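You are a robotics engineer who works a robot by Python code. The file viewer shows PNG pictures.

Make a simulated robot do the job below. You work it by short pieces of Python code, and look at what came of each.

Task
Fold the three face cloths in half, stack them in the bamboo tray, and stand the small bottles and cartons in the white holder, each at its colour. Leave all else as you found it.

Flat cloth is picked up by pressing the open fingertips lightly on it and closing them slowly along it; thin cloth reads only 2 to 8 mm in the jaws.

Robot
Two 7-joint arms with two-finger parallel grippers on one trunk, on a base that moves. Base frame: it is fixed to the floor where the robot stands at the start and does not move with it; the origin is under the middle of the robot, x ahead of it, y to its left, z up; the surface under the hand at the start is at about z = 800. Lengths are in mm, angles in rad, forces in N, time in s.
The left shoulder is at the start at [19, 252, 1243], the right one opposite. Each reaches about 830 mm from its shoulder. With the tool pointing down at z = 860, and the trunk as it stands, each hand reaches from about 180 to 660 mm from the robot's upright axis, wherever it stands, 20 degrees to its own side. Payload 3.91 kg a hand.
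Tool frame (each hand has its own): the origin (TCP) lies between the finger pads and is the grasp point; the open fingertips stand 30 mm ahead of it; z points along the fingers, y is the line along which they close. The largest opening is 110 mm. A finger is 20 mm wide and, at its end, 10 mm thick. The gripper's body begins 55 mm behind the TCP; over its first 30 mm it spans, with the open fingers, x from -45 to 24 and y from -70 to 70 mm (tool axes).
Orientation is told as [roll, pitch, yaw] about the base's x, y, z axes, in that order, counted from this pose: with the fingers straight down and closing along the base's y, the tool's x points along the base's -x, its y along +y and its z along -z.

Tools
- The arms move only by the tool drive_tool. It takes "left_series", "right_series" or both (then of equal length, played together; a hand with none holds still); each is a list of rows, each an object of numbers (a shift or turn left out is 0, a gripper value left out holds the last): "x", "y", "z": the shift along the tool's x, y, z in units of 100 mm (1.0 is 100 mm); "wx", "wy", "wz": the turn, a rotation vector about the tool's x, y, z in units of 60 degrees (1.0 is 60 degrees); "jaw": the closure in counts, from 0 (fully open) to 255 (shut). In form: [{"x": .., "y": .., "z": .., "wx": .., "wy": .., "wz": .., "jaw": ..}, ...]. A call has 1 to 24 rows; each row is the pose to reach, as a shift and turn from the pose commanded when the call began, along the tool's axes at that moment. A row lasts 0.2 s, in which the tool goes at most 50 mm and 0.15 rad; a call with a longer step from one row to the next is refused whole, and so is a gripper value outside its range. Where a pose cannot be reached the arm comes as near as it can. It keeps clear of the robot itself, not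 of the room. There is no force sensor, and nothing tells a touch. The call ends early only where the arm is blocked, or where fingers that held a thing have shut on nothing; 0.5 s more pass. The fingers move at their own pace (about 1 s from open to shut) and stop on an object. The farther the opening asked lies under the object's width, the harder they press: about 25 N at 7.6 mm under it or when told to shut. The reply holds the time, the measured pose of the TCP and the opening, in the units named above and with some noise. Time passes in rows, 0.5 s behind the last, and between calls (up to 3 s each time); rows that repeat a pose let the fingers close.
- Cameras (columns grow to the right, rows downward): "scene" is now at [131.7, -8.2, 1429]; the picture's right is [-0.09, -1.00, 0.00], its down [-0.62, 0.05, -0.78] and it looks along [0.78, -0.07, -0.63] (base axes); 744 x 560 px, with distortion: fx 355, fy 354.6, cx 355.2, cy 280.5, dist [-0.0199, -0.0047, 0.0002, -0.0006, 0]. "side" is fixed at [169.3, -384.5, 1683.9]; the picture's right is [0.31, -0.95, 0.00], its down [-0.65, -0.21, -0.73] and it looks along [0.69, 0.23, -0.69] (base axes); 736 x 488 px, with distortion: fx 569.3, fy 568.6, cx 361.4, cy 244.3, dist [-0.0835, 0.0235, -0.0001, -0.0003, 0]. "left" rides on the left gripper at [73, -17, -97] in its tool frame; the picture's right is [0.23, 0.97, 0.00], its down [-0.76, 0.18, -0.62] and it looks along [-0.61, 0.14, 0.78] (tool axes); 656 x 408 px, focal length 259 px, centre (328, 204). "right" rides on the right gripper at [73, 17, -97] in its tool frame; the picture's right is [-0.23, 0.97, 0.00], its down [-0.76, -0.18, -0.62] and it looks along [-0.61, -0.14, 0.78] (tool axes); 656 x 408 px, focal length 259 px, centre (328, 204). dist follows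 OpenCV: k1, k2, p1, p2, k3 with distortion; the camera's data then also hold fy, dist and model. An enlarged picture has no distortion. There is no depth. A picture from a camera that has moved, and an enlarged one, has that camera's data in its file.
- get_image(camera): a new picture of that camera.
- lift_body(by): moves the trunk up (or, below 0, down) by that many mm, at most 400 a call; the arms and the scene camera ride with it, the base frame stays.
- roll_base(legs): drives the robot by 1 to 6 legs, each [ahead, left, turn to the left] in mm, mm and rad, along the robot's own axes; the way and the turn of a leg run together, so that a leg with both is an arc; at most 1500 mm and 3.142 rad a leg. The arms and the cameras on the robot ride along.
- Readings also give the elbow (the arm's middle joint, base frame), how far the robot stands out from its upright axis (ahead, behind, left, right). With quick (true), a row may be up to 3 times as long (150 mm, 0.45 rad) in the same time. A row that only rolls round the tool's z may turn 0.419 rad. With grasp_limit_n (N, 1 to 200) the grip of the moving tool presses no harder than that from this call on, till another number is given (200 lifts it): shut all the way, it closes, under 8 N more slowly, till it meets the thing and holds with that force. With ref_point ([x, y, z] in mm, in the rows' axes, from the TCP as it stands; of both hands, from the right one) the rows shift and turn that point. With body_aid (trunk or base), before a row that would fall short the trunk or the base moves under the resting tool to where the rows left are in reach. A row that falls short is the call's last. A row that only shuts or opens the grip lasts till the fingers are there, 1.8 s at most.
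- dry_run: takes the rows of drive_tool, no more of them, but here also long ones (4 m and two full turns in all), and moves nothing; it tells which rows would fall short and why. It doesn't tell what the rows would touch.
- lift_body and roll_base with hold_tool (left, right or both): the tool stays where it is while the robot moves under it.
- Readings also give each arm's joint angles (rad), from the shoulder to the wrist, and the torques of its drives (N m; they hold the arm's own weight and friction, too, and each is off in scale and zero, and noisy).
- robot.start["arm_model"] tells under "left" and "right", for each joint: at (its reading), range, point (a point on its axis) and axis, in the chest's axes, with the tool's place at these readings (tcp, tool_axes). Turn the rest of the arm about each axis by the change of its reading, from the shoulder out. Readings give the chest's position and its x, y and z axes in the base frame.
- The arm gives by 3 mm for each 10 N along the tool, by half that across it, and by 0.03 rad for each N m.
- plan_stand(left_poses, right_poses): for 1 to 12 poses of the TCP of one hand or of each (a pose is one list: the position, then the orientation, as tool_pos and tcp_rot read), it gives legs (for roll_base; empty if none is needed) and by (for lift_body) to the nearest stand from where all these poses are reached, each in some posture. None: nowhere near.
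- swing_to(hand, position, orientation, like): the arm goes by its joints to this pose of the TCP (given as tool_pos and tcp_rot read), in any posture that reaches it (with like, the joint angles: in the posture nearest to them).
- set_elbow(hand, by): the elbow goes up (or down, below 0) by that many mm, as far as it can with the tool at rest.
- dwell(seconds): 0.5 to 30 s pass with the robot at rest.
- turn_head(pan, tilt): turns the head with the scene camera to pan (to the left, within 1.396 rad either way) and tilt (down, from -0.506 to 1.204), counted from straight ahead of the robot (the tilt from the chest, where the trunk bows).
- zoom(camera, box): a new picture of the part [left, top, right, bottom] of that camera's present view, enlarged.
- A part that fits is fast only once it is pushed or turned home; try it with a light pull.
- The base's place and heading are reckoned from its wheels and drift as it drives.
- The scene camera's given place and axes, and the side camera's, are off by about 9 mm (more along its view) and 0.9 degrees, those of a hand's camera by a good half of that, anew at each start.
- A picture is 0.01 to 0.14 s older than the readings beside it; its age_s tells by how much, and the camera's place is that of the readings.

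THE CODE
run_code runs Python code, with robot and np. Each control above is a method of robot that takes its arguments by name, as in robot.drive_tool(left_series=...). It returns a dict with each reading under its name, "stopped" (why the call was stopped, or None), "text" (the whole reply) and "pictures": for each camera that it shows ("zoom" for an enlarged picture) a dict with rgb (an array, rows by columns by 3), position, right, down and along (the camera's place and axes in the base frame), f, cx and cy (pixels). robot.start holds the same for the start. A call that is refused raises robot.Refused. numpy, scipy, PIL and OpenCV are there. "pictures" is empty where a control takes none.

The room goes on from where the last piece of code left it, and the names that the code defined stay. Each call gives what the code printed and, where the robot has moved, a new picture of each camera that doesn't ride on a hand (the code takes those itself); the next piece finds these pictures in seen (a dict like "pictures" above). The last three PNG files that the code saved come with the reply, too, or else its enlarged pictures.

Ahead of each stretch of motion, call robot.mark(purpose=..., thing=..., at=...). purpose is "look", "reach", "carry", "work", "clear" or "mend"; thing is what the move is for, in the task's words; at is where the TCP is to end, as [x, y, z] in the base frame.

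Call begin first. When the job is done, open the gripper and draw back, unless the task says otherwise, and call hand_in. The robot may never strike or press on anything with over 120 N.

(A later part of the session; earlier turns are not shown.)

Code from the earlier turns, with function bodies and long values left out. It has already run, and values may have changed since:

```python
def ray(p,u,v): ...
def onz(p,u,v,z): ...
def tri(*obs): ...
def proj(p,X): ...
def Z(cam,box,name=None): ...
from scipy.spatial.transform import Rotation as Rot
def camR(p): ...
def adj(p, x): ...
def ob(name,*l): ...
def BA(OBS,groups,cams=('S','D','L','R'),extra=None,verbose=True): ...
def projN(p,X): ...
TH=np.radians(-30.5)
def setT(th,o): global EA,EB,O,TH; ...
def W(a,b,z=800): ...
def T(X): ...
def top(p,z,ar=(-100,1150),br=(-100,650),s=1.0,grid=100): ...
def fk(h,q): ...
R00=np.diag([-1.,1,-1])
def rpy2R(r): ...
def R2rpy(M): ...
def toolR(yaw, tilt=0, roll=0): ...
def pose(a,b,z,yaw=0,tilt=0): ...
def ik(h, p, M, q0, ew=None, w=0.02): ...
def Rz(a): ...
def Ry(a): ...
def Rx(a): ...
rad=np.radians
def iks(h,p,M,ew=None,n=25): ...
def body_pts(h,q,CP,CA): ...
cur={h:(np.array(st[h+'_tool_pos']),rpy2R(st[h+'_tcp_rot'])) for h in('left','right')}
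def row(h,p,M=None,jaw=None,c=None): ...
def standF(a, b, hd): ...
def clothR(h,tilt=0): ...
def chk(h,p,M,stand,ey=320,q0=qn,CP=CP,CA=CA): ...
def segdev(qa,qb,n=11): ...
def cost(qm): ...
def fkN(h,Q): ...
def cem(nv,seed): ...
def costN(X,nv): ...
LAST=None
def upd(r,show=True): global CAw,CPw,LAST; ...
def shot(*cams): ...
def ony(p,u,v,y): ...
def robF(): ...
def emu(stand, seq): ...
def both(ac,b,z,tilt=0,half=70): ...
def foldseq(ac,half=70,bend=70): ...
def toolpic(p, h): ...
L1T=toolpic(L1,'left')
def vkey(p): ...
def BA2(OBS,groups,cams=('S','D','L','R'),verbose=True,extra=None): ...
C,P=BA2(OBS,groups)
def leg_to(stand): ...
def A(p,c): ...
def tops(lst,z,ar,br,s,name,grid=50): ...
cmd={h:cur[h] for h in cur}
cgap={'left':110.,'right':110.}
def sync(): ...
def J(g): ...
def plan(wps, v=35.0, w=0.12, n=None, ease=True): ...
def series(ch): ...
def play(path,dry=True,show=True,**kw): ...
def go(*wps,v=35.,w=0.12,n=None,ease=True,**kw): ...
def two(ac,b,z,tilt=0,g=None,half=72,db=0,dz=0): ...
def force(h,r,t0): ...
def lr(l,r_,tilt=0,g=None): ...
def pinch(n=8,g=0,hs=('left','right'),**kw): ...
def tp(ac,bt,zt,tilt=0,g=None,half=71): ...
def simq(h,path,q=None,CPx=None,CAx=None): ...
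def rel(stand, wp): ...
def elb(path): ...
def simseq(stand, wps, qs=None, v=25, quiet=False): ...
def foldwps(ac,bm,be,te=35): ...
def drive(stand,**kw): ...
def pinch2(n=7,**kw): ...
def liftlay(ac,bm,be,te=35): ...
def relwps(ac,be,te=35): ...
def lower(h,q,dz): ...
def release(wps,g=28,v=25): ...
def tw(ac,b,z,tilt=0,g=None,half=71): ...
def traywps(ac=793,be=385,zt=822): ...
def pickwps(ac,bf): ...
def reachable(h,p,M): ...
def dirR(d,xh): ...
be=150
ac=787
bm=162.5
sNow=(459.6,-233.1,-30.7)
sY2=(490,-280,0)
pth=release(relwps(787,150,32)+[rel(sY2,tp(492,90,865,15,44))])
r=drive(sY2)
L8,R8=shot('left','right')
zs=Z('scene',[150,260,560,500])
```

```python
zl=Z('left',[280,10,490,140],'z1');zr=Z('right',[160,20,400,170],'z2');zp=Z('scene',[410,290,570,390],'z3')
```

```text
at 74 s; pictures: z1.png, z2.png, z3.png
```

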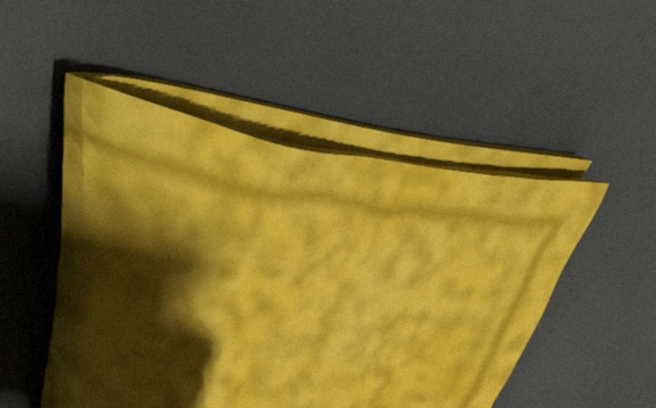

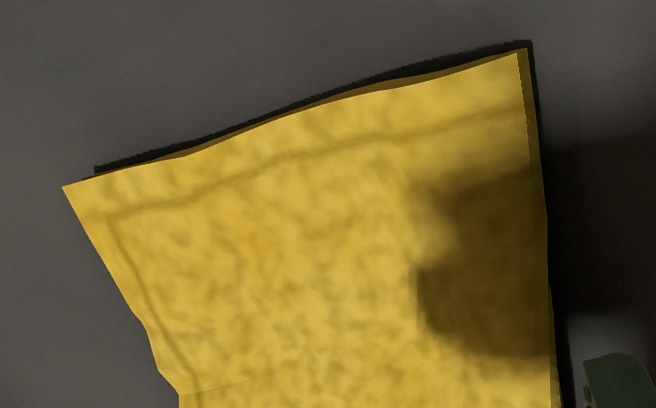

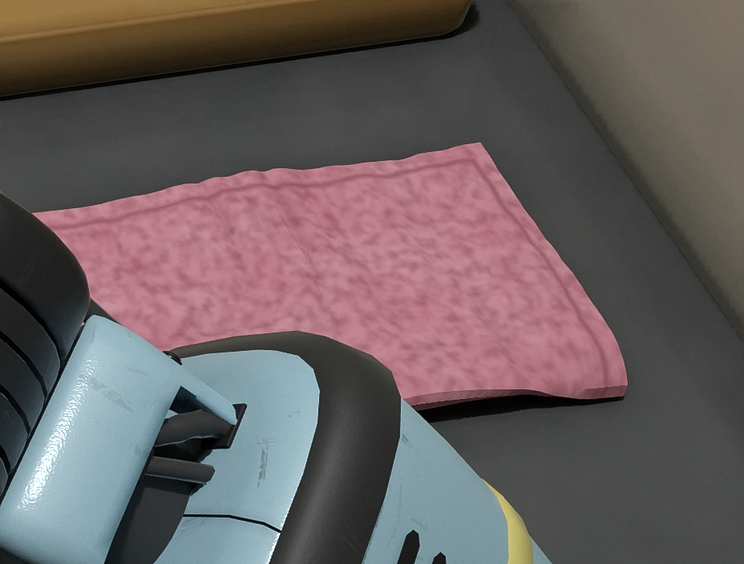

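```python
def fR(tilt,yaw=0):return Rz(TH+rad(yaw))@Ry(-rad(tilt))@R00
def fp(ac,be,ze,tilt=20,g=None,half=76,db=2.5,dz=3.0):
    # be,ze: place of the fingertips' near edge
    M=fR(tilt);off=M@np.array([10,0,30.])
    return {'left':(W(ac-half,be-db,ze-dz)-off,M,g),'right':(W(ac+half,be+db,ze+dz)-off,M,g)}
sNow=(484.5,-277.6,-0.7)
for half in(78,75,72,68,64):print(half,emu(sNow,[fp(495,85,850,20,half=92),fp(495,87,803,20,half=92),fp(495,87,803,20,half=half)])[:150])
q,_=simseq(sNow,[fp(495,80,845,20,half=92),fp(495,87,803,20,half=92),fp(495,87,803,20),fp(495,130,900,20)])
print(q)
```

```text
78 every row is in reach
75 every row is in reach
72 every row is in reach
68 every row is in reach
64 every row is in reach
(484.5, -277.6, -0.7) left elb a 129.0 196.0 z 932.0 q2min 0.18 q4 1.95..2.13 q6min -1.97 err 0.0
(484.5, -277.6, -0.7) right elb a 608.0 789.0 z 910.0 q2min -0.37 q4 1.96..2.14 q6min -1.97 err 0.0
{'left': array([ 0.7,  0.2, -0.8,  2. ,  0.2, -2. ,  0.9]), 'right': array([ 0.3, -0.4, -0.3,  2. , -0.4, -1.9,  0.1])}
at 74 s; pictures: scene, side
```

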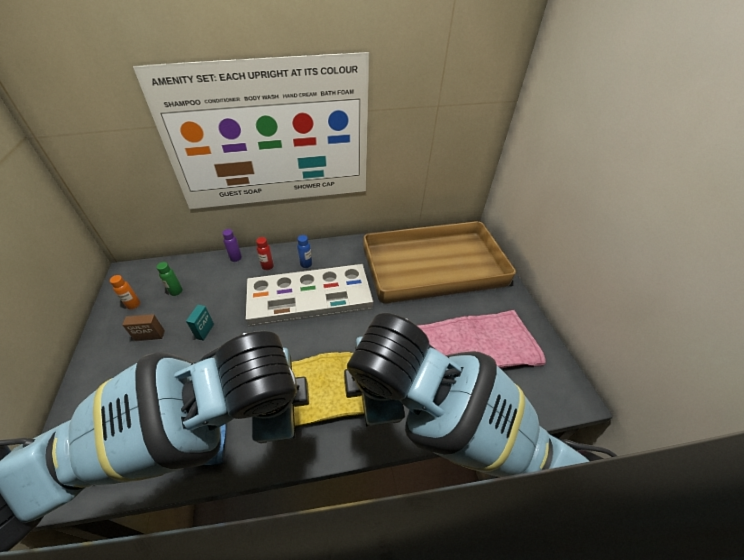

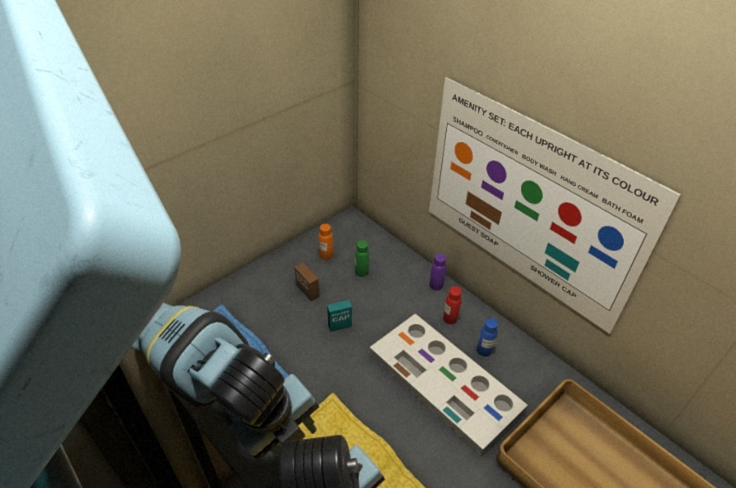

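```python
LT=adj(L1T,C['L'])
for u,v in[(104,234),(533,296),(36,316),(581,370)]:
    o,d=ray(LT,u,v);print(o+d*(24-o[0])/d[0])
e=fp(495,84,822,20,50,half=92)
mid={h:(W(495+s*90,80+s*2,872),(Rot.from_matrix(cmd[h][1])*Rot.from_rotvec(.4*Rot.from_matrix(cmd[h][1].T@e[h][1]).as_rotvec())).as_matrix(),50) for h,s in(('left',-1),('right',1))}
robot.mark(purpose='reach',thing='yellow face cloth',at=e['left'][0].tolist())
r=go(mid,e,v=8,w=.14)
L8,R8=shot('left','right')
tops([A(L8,'L'),A(R8,'R')],805,(320,680),(0,300),1.6,'t1')
```

```text
[ 24.  -54.4 -55.2]
[ 24.   52.5 -55.4]
[ 24.  -53.3 -73.4]
[ 24.   51.9 -73.3]
t 77.6 stopped None {}
  left [402.9  80.7 850.7] gap 49.4 elb [ 160.9 -151.2  934.9] q [0.48, 0.3, -0.86, 2.05, 0.13, -1.77, 0.92]
  right [587.8  85.6 856.2] gap 48.4 elb [ 714.8 -232.3  910.9] q [0.22, -0.04, -0.49, 2.06, -0.19, -1.76, 0.41]
at 78 s; pictures: scene, side, left.png, right.png, t1.png
```

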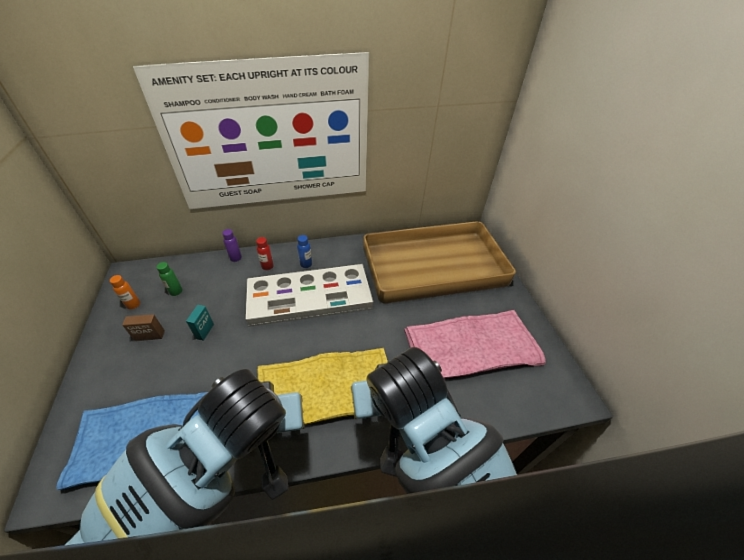

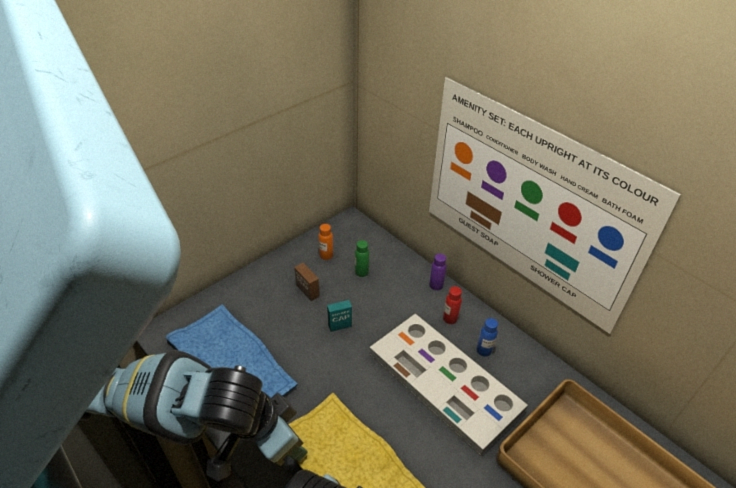

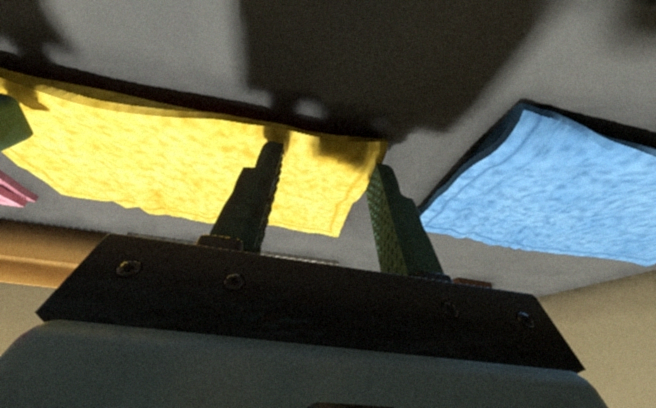

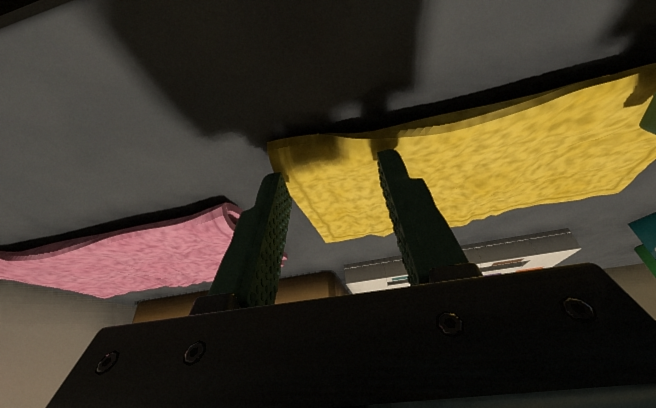

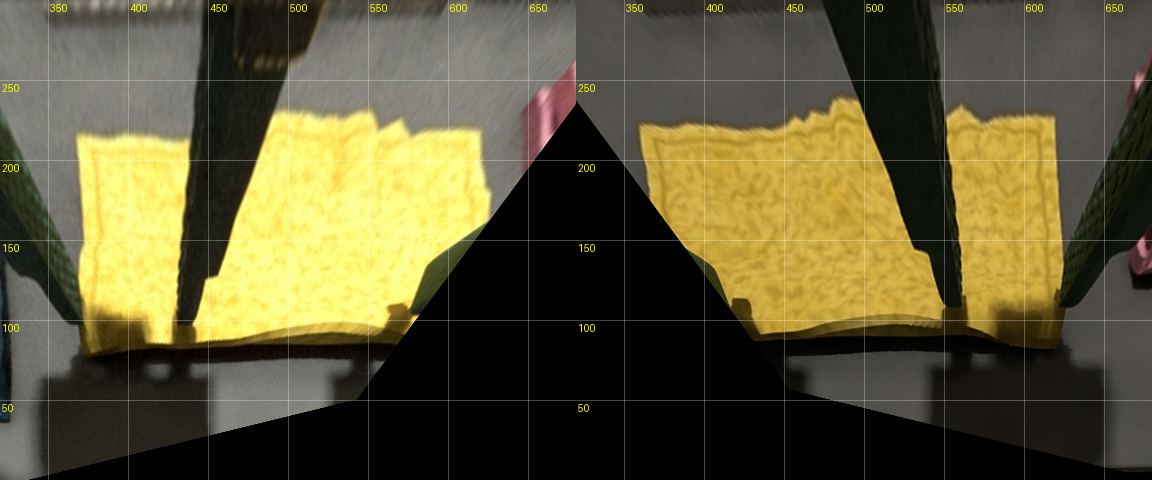

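```python
tqa={h:np.array(LAST[h+'_joint torques']) for h in cur}
r=go(fp(496,87.5,802,20,50,half=85),n=4)
print({h:(force(h,r,tqa[h]),(cur[h][0]-cmd[h][0]).round(1)) for h in cur})
zl=Z('left',[180,80,480,260],'z1');zr=Z('right',[180,80,480,260],'z2')
```

```text
t 78.8 stopped None {}
  left [410.   83.6 832.2] gap 49.4 elb [ 167.1 -153.3  932.9] q [0.47, 0.28, -0.87, 1.98, 0.11, -1.72, 0.92]
  right [579.8  88.2 838.6] gap 48.6 elb [ 713.3 -235.7  911.1] q [0.21, -0.04, -0.49, 2.0, -0.19, -1.7, 0.42]
{'left': (2.2, array([0. , 1.1, 1.6])), 'right': (4.9, array([-0.2,  1.5,  2. ]))}
at 79 s; pictures: scene, side, z1.png, z2.png
```

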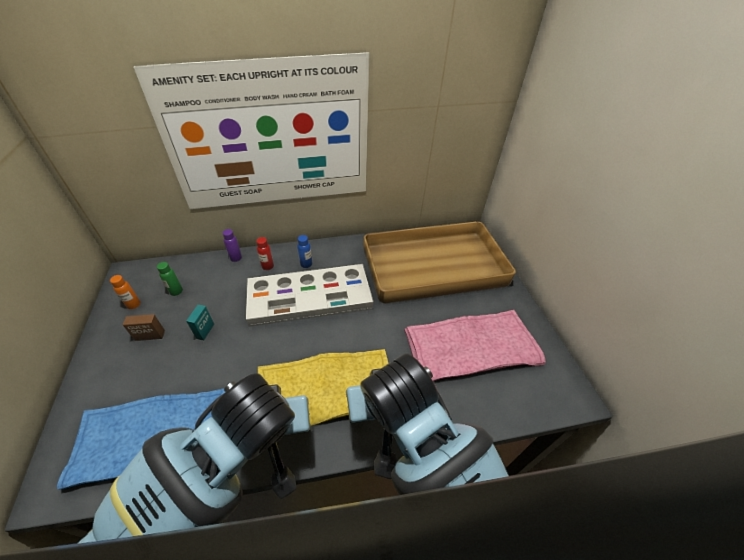

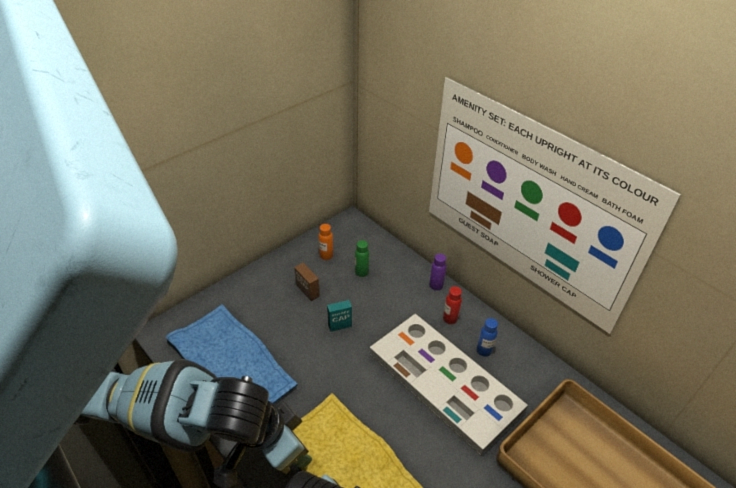

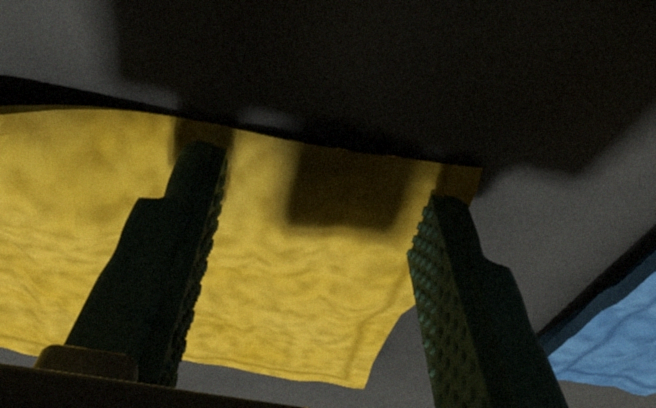

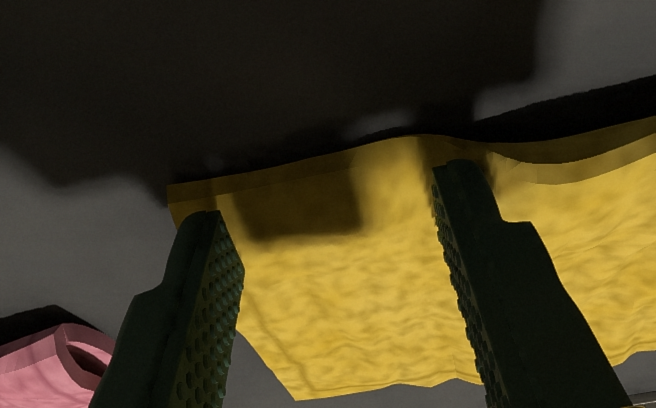

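```python
def gather(ac,be,ze,h0=85,h1=66,tilt=20,n=4,**kw):
    g0=cgap['left'];pth=[fp(ac,be,ze,tilt,g0*(1-(i+1)/n),half=h0+(h1-h0)*min(1,(i+1)/n*1.05),**kw) for i in range(n)]
    try:r=play(pth,dry=False)
    except RuntimeError:
        if 'left the tool' not in (LAST['stopped'] or ''):raise
        r=play(pth[-1:],dry=False)
    return r
robot.mark(purpose='work',thing='yellow face cloth',at=fp(496,87.5,802,half=66)['left'][0].tolist())
r=gather(496,87.5,801.5)
zl=Z('left',[130,50,530,290],'z1');zr=Z('right',[130,50,530,290],'z2');zs=Z('scene',[230,330,420,470],'z3')
```

```text
t 80.1 stopped None {}
  left [429.   83.9 832.4] gap 4.9 elb [ 183.7 -148.4  932. ] q [0.48, 0.24, -0.9, 1.95, 0.08, -1.73, 0.93]
  right [562.1  88.6 837.6] gap 6.8 elb [ 718.6 -221.   911.9] q [0.25, -0.02, -0.58, 1.96, -0.18, -1.71, 0.52]
at 80 s; pictures: scene, side, z1.png, z2.png, z3.png
```

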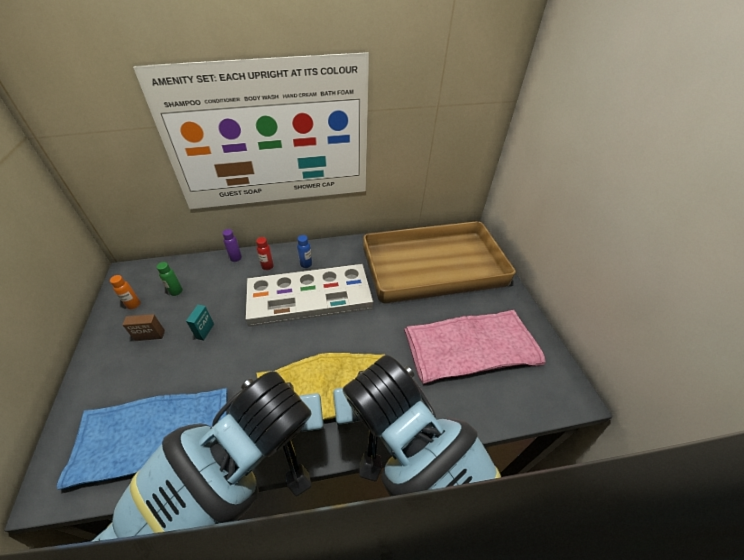

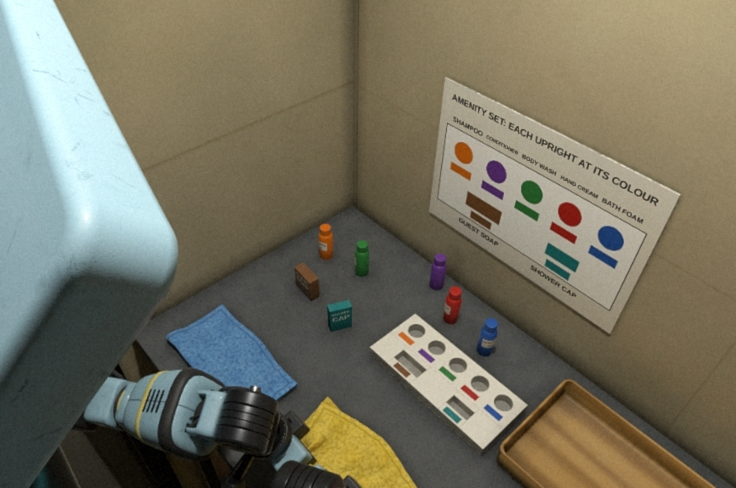

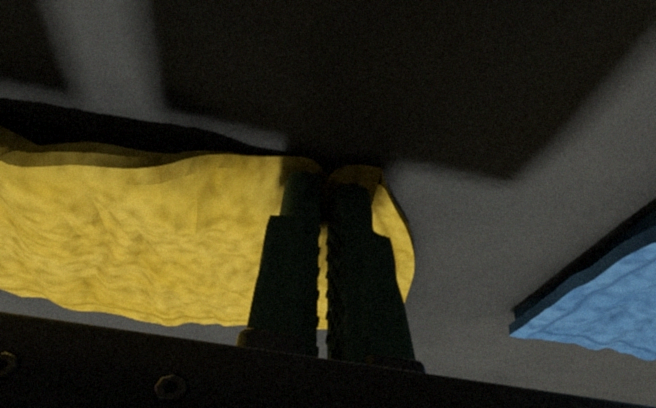

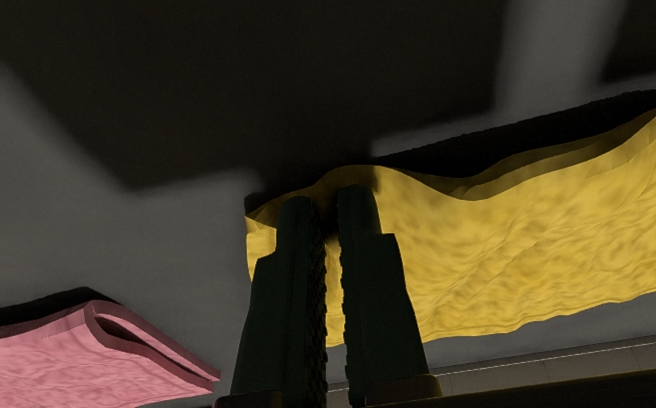

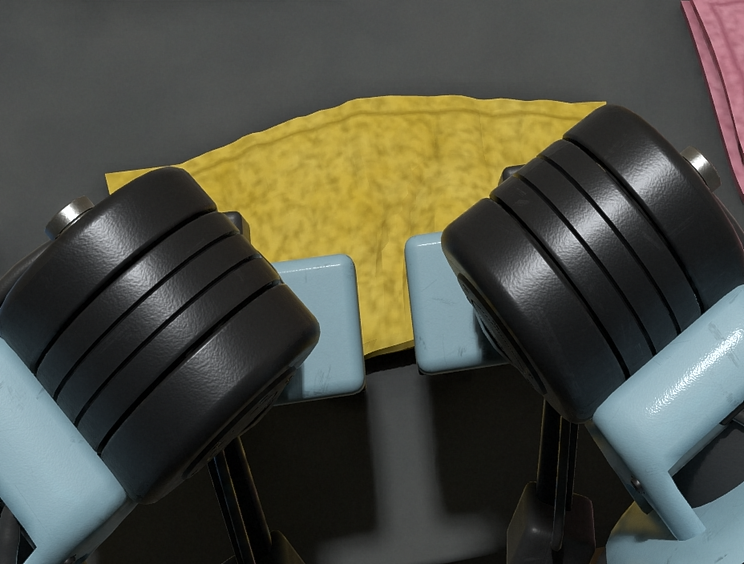

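```python
def tray2(ac=790,be=374,ze=815,h=69):return [fp(ac,be+75,ze+170,30,half=h),fp(ac,be+108,ze+135,32,half=h),fp(ac,be+85,ze+92,29,half=h),fp(ac,be+42,ze+46,25,half=h),fp(ac,be,ze,20,half=h)]
def pick2(ac,bf):return [fp(ac,bf+60,900,20,half=85),fp(ac,bf,825,20,half=85),fp(ac,bf+3,802,20,half=85),fp(ac,bf+3,802,20,half=66),fp(ac,bf+50,900,22,half=69),fp(ac,300,985,26,half=69)]
for sT in[(480,-140,-29),(500,-140,-26),(520,-150,-22),(540,-160,-18)]:
    q,_=simseq(sNow,[fp(496,125,880,22,half=69),rel(sT,fp(790,330,995,28,half=69))])
    q,_=simseq(sT,tray2(),q);q,_=simseq(sT,[fp(790,365,880,20,half=85)]+pick2(790,138),q);q,_=simseq(sT,tray2(ze=827),q);print()
```

```text
(484.5, -277.6, -0.7) left elb a 180.0 254.0 z 934.0 q2min 0.02 q4 1.49..2.01 q6min -1.97 err 0.0
(484.5, -277.6, -0.7) right elb a 697.0 724.0 z 913.0 q2min -0.08 q4 1.51..2.03 q6min -1.95 err 0.0
(480, -140, -29) left elb a 424.0 433.0 z 1049.0 q2min -0.01 q4 0.96..1.45 q6min -1.94 err 0.0
(480, -140, -29) right elb a 789.0 817.0 z 1036.0 q2min -0.24 q4 0.26..1.42 q6min -1.73 err 3.8
(480, -140, -29) left elb a 394.0 437.0 z 1009.0 q2min -0.09 q4 1.08..1.68 q6min -1.98 err 0.0
(480, -140, -29) right elb a 800.0 829.0 z 923.0 q2min -0.09 q4 0.83..1.96 q6min -1.89 err 0.0
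(480, -140, -29) left elb a 418.0 428.0 z 1071.0 q2min 0.04 q4 0.98..1.50 q6min -1.91 err 0.0
(480, -140, -29) right elb a 787.0 823.0 z 1021.0 q2min -0.29 q4 0.17..1.54 q6min -1.80 err 25.7

(484.5, -277.6, -0.7) left elb a 180.0 256.0 z 934.0 q2min 0.02 q4 1.52..2.01 q6min -1.97 err 0.0
(484.5, -277.6, -0.7) right elb a 698.0 729.0 z 913.0 q2min -0.08 q4 1.60..2.03 q6min -1.96 err 0.0
(500, -140, -26) left elb a 425.0 435.0 z 1047.0 q2min -0.01 q4 0.98..1.48 q6min -1.94 err 0.0
(500, -140, -26) right elb a 809.0 831.0 z 1022.0 q2min -0.18 q4 0.59..1.52 q6min -1.77 err 0.0
(500, -140, -26) left elb a 395.0 437.0 z 1007.0 q2min -0.08 q4 1.11..1.72 q6min -1.97 err 0.0
(500, -140, -26) right elb a 808.0 837.0 z 917.0 q2min -0.07 q4 0.98..2.03 q6min -1.93 err 0.0
(500, -140, -26) left elb a 418.0 429.0 z 1071.0 q2min 0.04 q4 1.00..1.53 q6min -1.90 err 0.0
(500, -140, -26) right elb a 809.0 831.0 z 1009.0 q2min -0.18 q4 0.62..1.63 q6min -1.85 err 0.0

(484.5, -277.6, -0.7) left elb a 180.0 272.0 z 934.0 q2min -0.03 q4 1.50..2.01 q6min -1.97 err 0.0
(484.5, -277.6, -0.7) right elb a 698.0 736.0 z 913.0 q2min -0.08 q4 1.66..2.03 q6min -1.96 err 0.0
(520, -150, -22) left elb a 433.0 448.0 z 1042.0 q2min -0.07 q4 0.91..1.46 q6min -1.93 err 0.0
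(520, -150, -22) right elb a 824.0 845.0 z 1010.0 q2min -0.13 q4 0.73..1.58 q6min -1.80 err 0.0
(520, -150, -22) left elb a 402.0 431.0 z 999.0 q2min -0.07 q4 1.06..1.74 q6min -1.98 err 0.0
(520, -150, -22) right elb a 827.0 852.0 z 915.0 q2min -0.04 q4 1.06..2.09 q6min -1.95 err 0.0
(520, -150, -22) left elb a 421.0 440.0 z 1067.0 q2min -0.01 q4 0.93..1.52 q6min -1.90 err 0.0
(520, -150, -22) right elb a 824.0 844.0 z 1002.0 q2min -0.14 q4 0.76..1.68 q6min -1.87 err 0.0

(484.5, -277.6, -0.7) left elb a 180.0 289.0 z 934.0 q2min -0.09 q4 1.48..2.01 q6min -1.97 err 0.0
(484.5, -277.6, -0.7) right elb a 699.0 742.0 z 913.0 q2min -0.08 q4 1.71..2.02 q6min -1.97 err 0.0
(540, -160, -18) left elb a 442.0 464.0 z 1040.0 q2min -0.13 q4 0.83..1.43 q6min -1.91 err 0.0
(540, -160, -18) right elb a 839.0 858.0 z 1001.0 q2min -0.10 q4 0.84..1.63 q6min -1.83 err 0.0
(540, -160, -18) left elb a 402.0 443.0 z 982.0 q2min -0.11 q4 1.01..1.75 q6min -1.97 err 0.0
(540, -160, -18) right elb a 844.0 868.0 z 914.0 q2min -0.01 q4 1.14..2.14 q6min -1.97 err 0.0
(540, -160, -18) left elb a 424.0 452.0 z 1066.0 q2min -0.07 q4 0.85..1.50 q6min -1.88 err 0.0
(540, -160, -18) right elb a 839.0 857.0 z 996.0 q2min -0.10 q4 0.86..1.74 q6min -1.90 err 0.0
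at 80 s; pictures: none, as the robot has not moved
```

```python
sT=(540,-160,-18)
print(emu(sT,[fp(790,330,995,28,half=69)]+tray2()+pick2(790,138)))
robot.mark(purpose='carry',thing='yellow face cloth',at=fp(790,374,815,half=69)['left'][0].tolist())
r=go(fp(496,92,825,20,half=68),fp(498,135,895,22,half=69),rel(sT,fp(790,330,995,28,half=69)),v=22)
L8,R8=shot('left','right');zs=Z('scene',[200,190,500,410],'z3')
```

```text
every row is in reach
t 83.8 stopped None {}
  left [ 515.5  236.  1023. ] gap 3.9 elb [ 322.1   -5.2 1041. ] q [1.03, -0.19, -0.77, 1.48, 0.02, -1.98, 1.06]
  right [ 644.9  282.3 1028.7] gap 3.8 elb [ 741.9  -31.8 1001. ] q [0.88, 0.02, -0.24, 1.71, 0.21, -1.86, 0.02]
at 84 s; pictures: scene, side, left.png, right.png, z3.png
```

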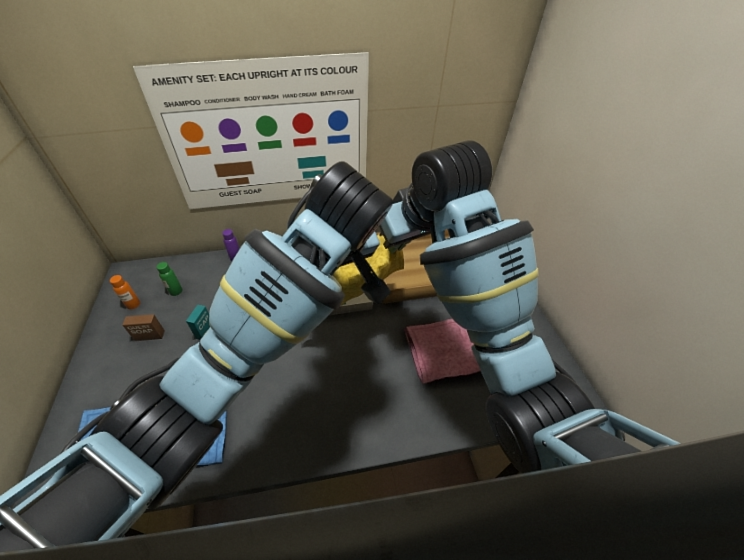

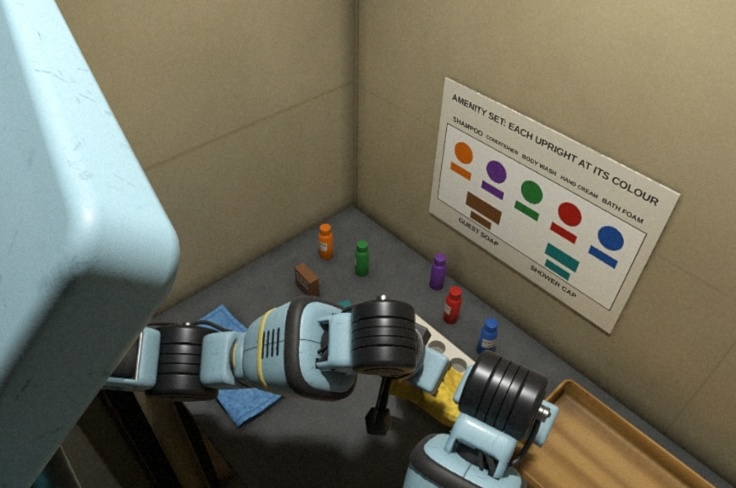

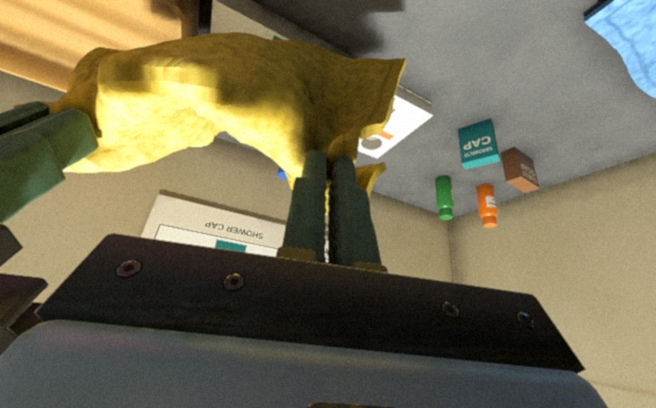

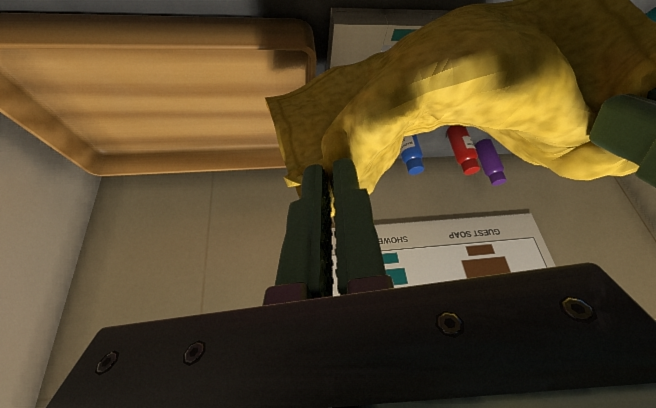

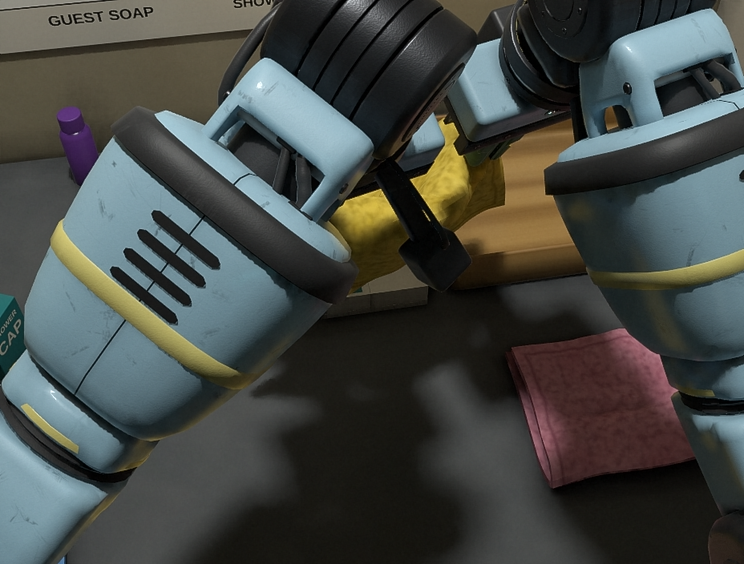

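```python
r=drive(sT)
L8,R8=shot('left','right');zs=Z('scene',[200,190,500,410],'z3')
```

```text
t 86.6 stopped None {}
  left [ 715.4  326.3 1023.1] gap 3.9 elb [ 461.7  150.2 1041. ] q [1.03, -0.19, -0.77, 1.48, 0.02, -1.98, 1.06]
  right [ 852.5  333.7 1029.3] gap 3.6 elb [ 856.8    5.5 1000.9] q [0.88, 0.02, -0.24, 1.71, 0.21, -1.86, 0.02]
stand [ 544.2 -159.4] -17.3 [590.0, 280.0, 320.0, 310.0]
at 87 s; pictures: scene, side, left.png, right.png, z3.png
```

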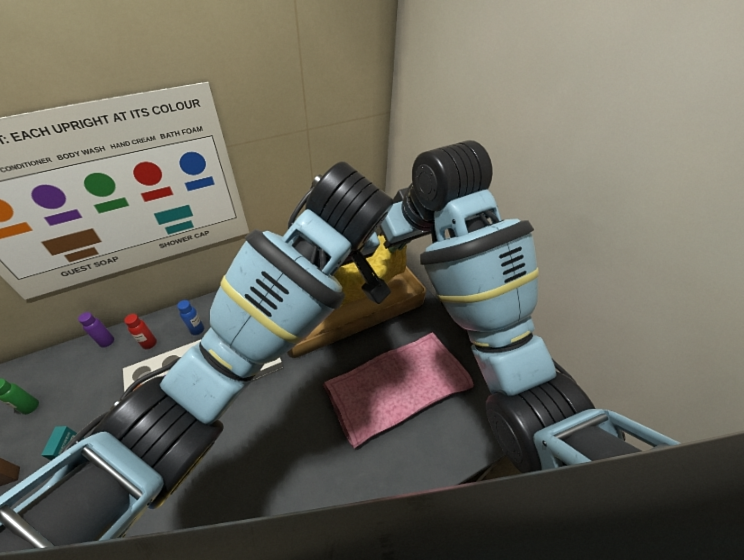

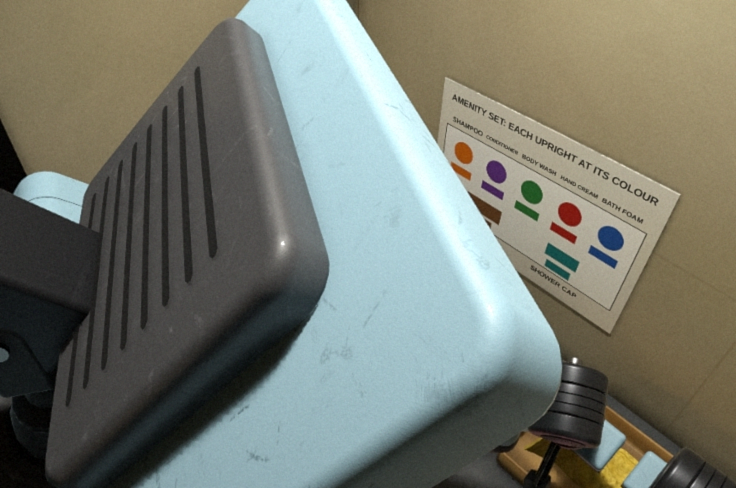

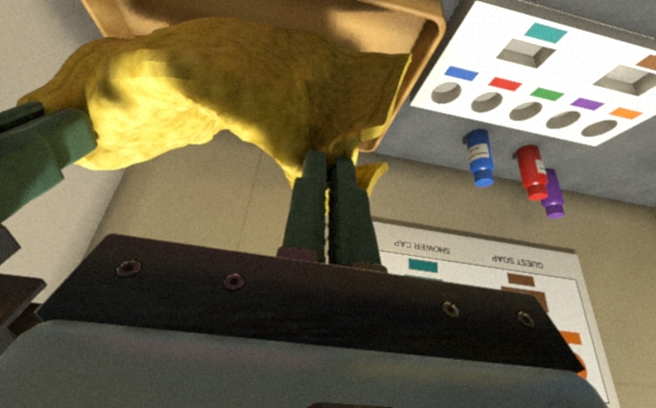

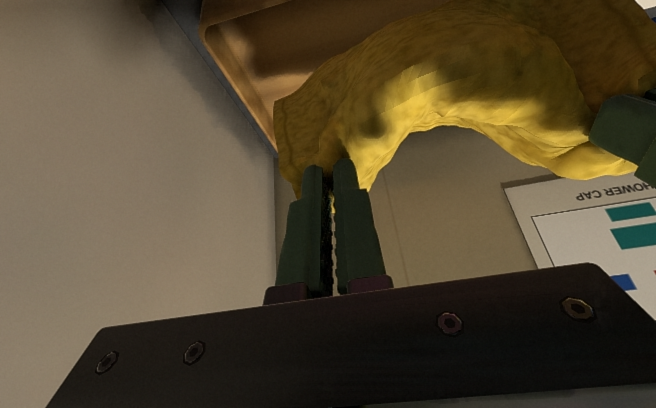

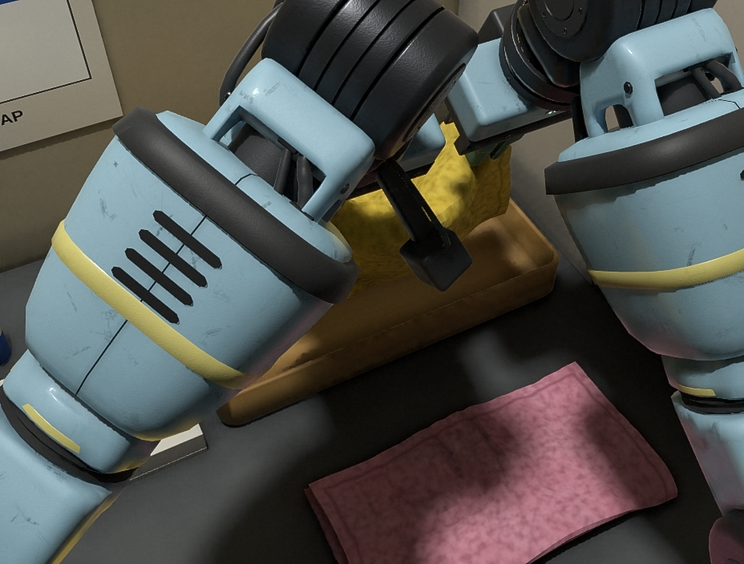

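```python
zsA=A(zs,'S');La_=A(L8,'L');Ra_=A(R8,'R')
print('tray front base',[T(onz(zsA,u,v,797)) for u,v in[(236,426),(545,296)]])
print('holes',[T(onz(La_,u,v,815)) for u,v in[(445,93),(486,101),(526,110),(563,119),(599,128)]])
print('tray rim L',[T(onz(La_,u,v,836)) for u,v in[(445,25),(378,148)]],'R',[T(onz(Ra_,u,v,842)) for u,v in[(200,32),(274,155)]])
for a,b in[((218,133),(440,125)),((190,72),(462,72))]:
    X,e=tri((La_,*a),(Ra_,*b));print(T(X),e)
print(T(cur['left'][0]+cur['left'][1]@[10,0,30]))
zl=Z('left',[20,0,440,240],'z1');zr=Z('right',[236,0,656,240],'z2');zd=Z('side',[480,360,736,488],'z3')
```

```text
tray front base [array([639.7, 335.8, 797. ]), array([936.7, 344.2, 797. ])]
holes [array([575.1, 417.8, 815. ]), array([523.2, 414. , 815. ]), array([469.5, 411.6, 815. ]), array([416.7, 410.2, 815. ]), array([362.8, 409.2, 815. ])]
tray rim L [array([630.7, 339.1, 836. ]), array([618. , 518.3, 836. ])] R [array([946.8, 350.8, 842. ]), array([952.2, 532.3, 842. ])]
[785.2 365.7 970.6] [0.6729568116686633, 0.672956811668628]
[787.9 317.8 977.3] [2.403985868170446, 2.4039858681705195]
[715.2 331.6 991.9]
at 88 s; pictures: z1.png, z2.png, z3.png
```

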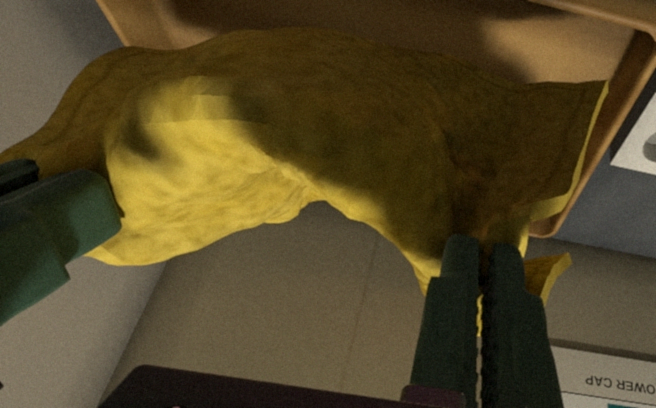

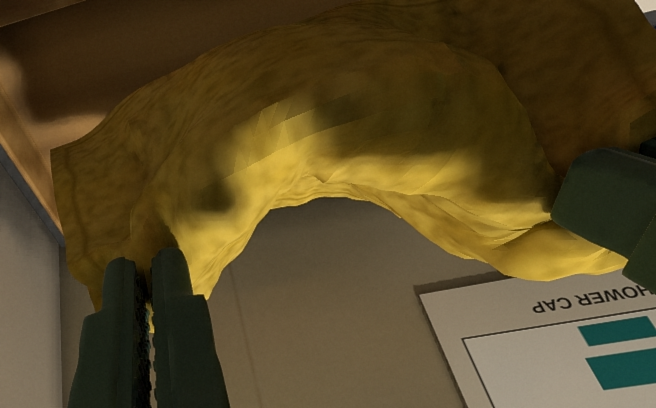

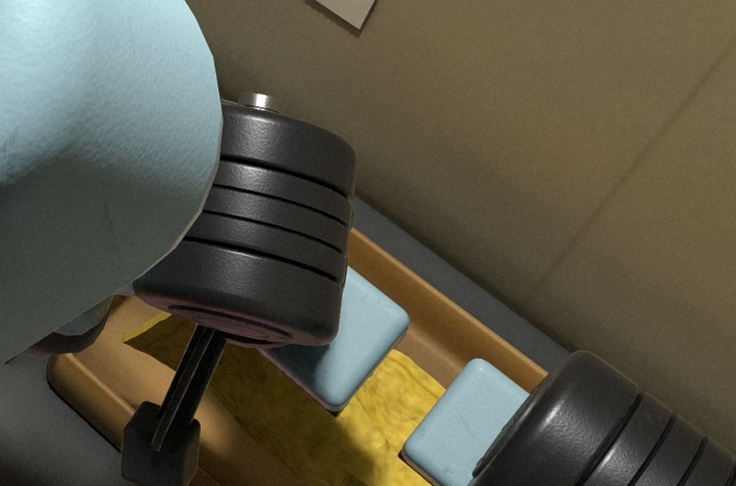

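```python
def laywps(ac,be,ze,h0=72,h1=75):return [fp(ac,be+85,ze+176,31,half=h0),fp(ac,be+136,ze+156,33,half=h1),fp(ac,be+122,ze+126,31,half=h1),fp(ac,be+80,ze+82,27,half=h1),fp(ac,be+36,ze+38,23,half=h1),fp(ac,be,ze,20,half=h1)]
w=laywps(788,364,811);pth=plan(w,18);elb(pth);print(len(pth))
robot.mark(purpose='carry',thing='yellow face cloth',at=w[-1]['left'][0].tolist())
r=play(pth)
L8,R8=shot('left','right');zd=Z('side',[480,360,736,488],'z3')
```

```text
left elbow a 454.0 476.0 zmin 1015.0 end [ 454.  128. 1015.] [0.92, -0.18, -0.75, 1.02, 0.06, -1.49, 1.03] err 0.0
right elbow a 841.0 856.0 zmin 990.0 end [845.  -5. 990.] [0.83, -0.0, -0.27, 1.18, 0.17, -1.43, -0.04] err 0.0
24
t 93.7 stopped None {}
  left [713.2 360.7 839.4] gap 3.9 elb [ 454.3  127.3 1014.1] q [0.92, -0.19, -0.74, 1.02, 0.05, -1.49, 1.02]
  right [863.5 367.  848.3] gap 3.6 elb [846.7  -5.1 990. ] q [0.83, 0.0, -0.27, 1.18, 0.18, -1.43, -0.04]
at 94 s; pictures: scene, side, left.png, right.png, z3.png
```

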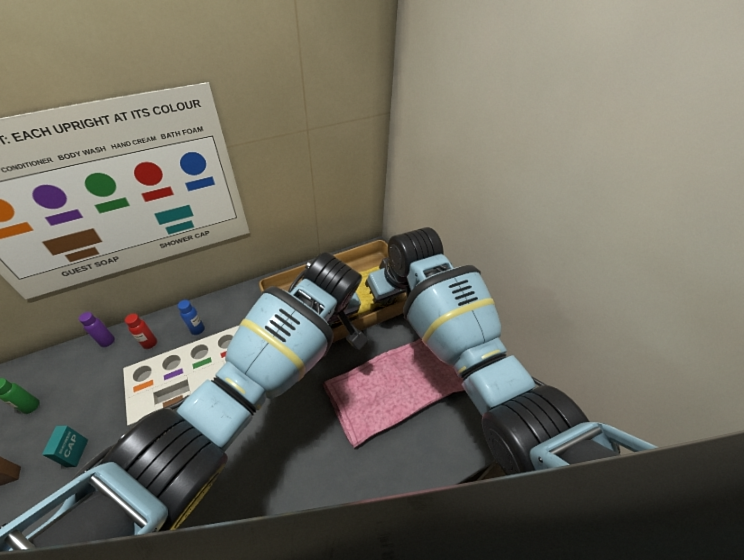

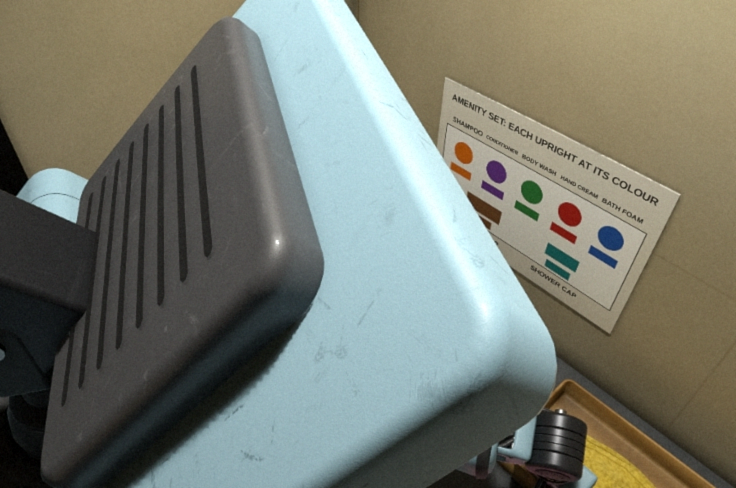

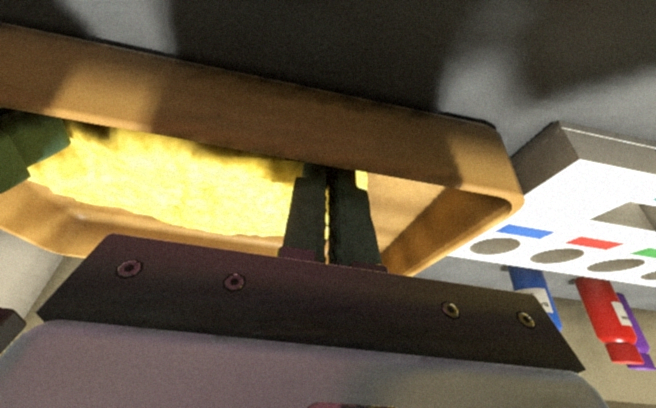

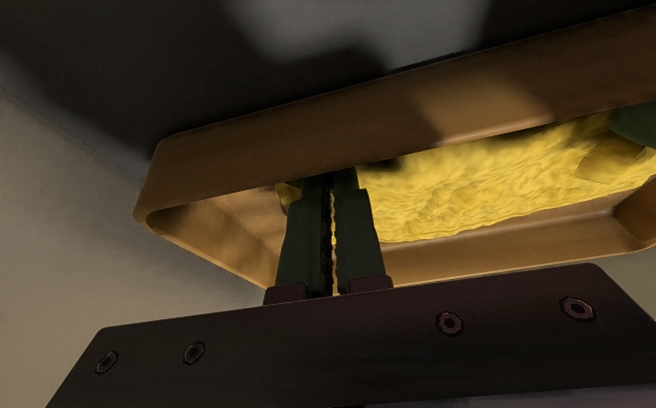

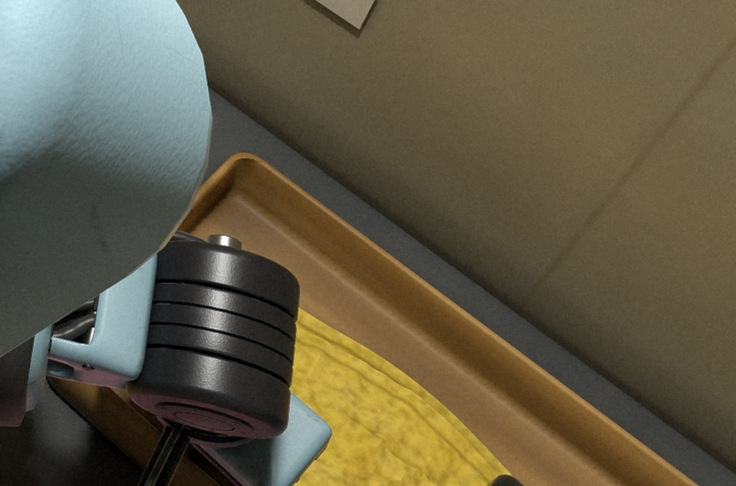

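```python
robot.mark(purpose='clear',thing='yellow face cloth',at=fp(788,350,880,half=88)['left'][0].tolist())
pth=[fp(788,364,812,20,g,half=75+(g-4)*.45,dz=4) for g in(14,25,36,44)]
sv=dict(cmd),dict(cgap)
for h in cmd:cmd[h]=pth[-1][h][:2];cgap[h]=44
p2=plan([fp(788,362,835,20,46,half=92),fp(788,345,875,20,50,half=90),fp(788,280,890,20,50,half=88),fp(788,175,865,20,50,half=86),fp(788,138,826,20,50,half=85)],28)
cmd.update(sv[0]);cgap.update(sv[1]);elb(pth+p2)
k=4;r=play(pth+p2[:k],show=False)
L8,R8=shot('left','right');print(T(cur['left'][0]))
robot.mark(purpose='reach',thing='pink face cloth',at=p2[-1]['left'][0].tolist())
r=play(p2[k:])
zs=Z('scene',[245,225,445,365],'z3')
```

```text
left elbow a 413.0 450.0 zmin 939.0 end [413.  20. 939.] [0.51, -0.15, -1.04, 1.7, -0.15, -1.9, 1.29] err 0.0
right elbow a 848.0 866.0 zmin 917.0 end [ 860. -208.  917.] [0.2, 0.21, -0.16, 2.12, 0.24, -1.72, -0.02] err 0.0
[698.1 332.5 908.1]
t 98.2 stopped None {}
  left [703.4 134.9 854.2] gap 50.3 elb [410.7  29.6 939.8] q [0.54, -0.13, -1.07, 1.7, -0.11, -1.9, 1.33]
  right [873.9 140.  860.9] gap 49.9 elb [ 862.1 -208.4  916.9] q [0.2, 0.22, -0.16, 2.13, 0.25, -1.72, -0.02]
at 98 s; pictures: scene, side, left.png, right.png, z3.png
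```

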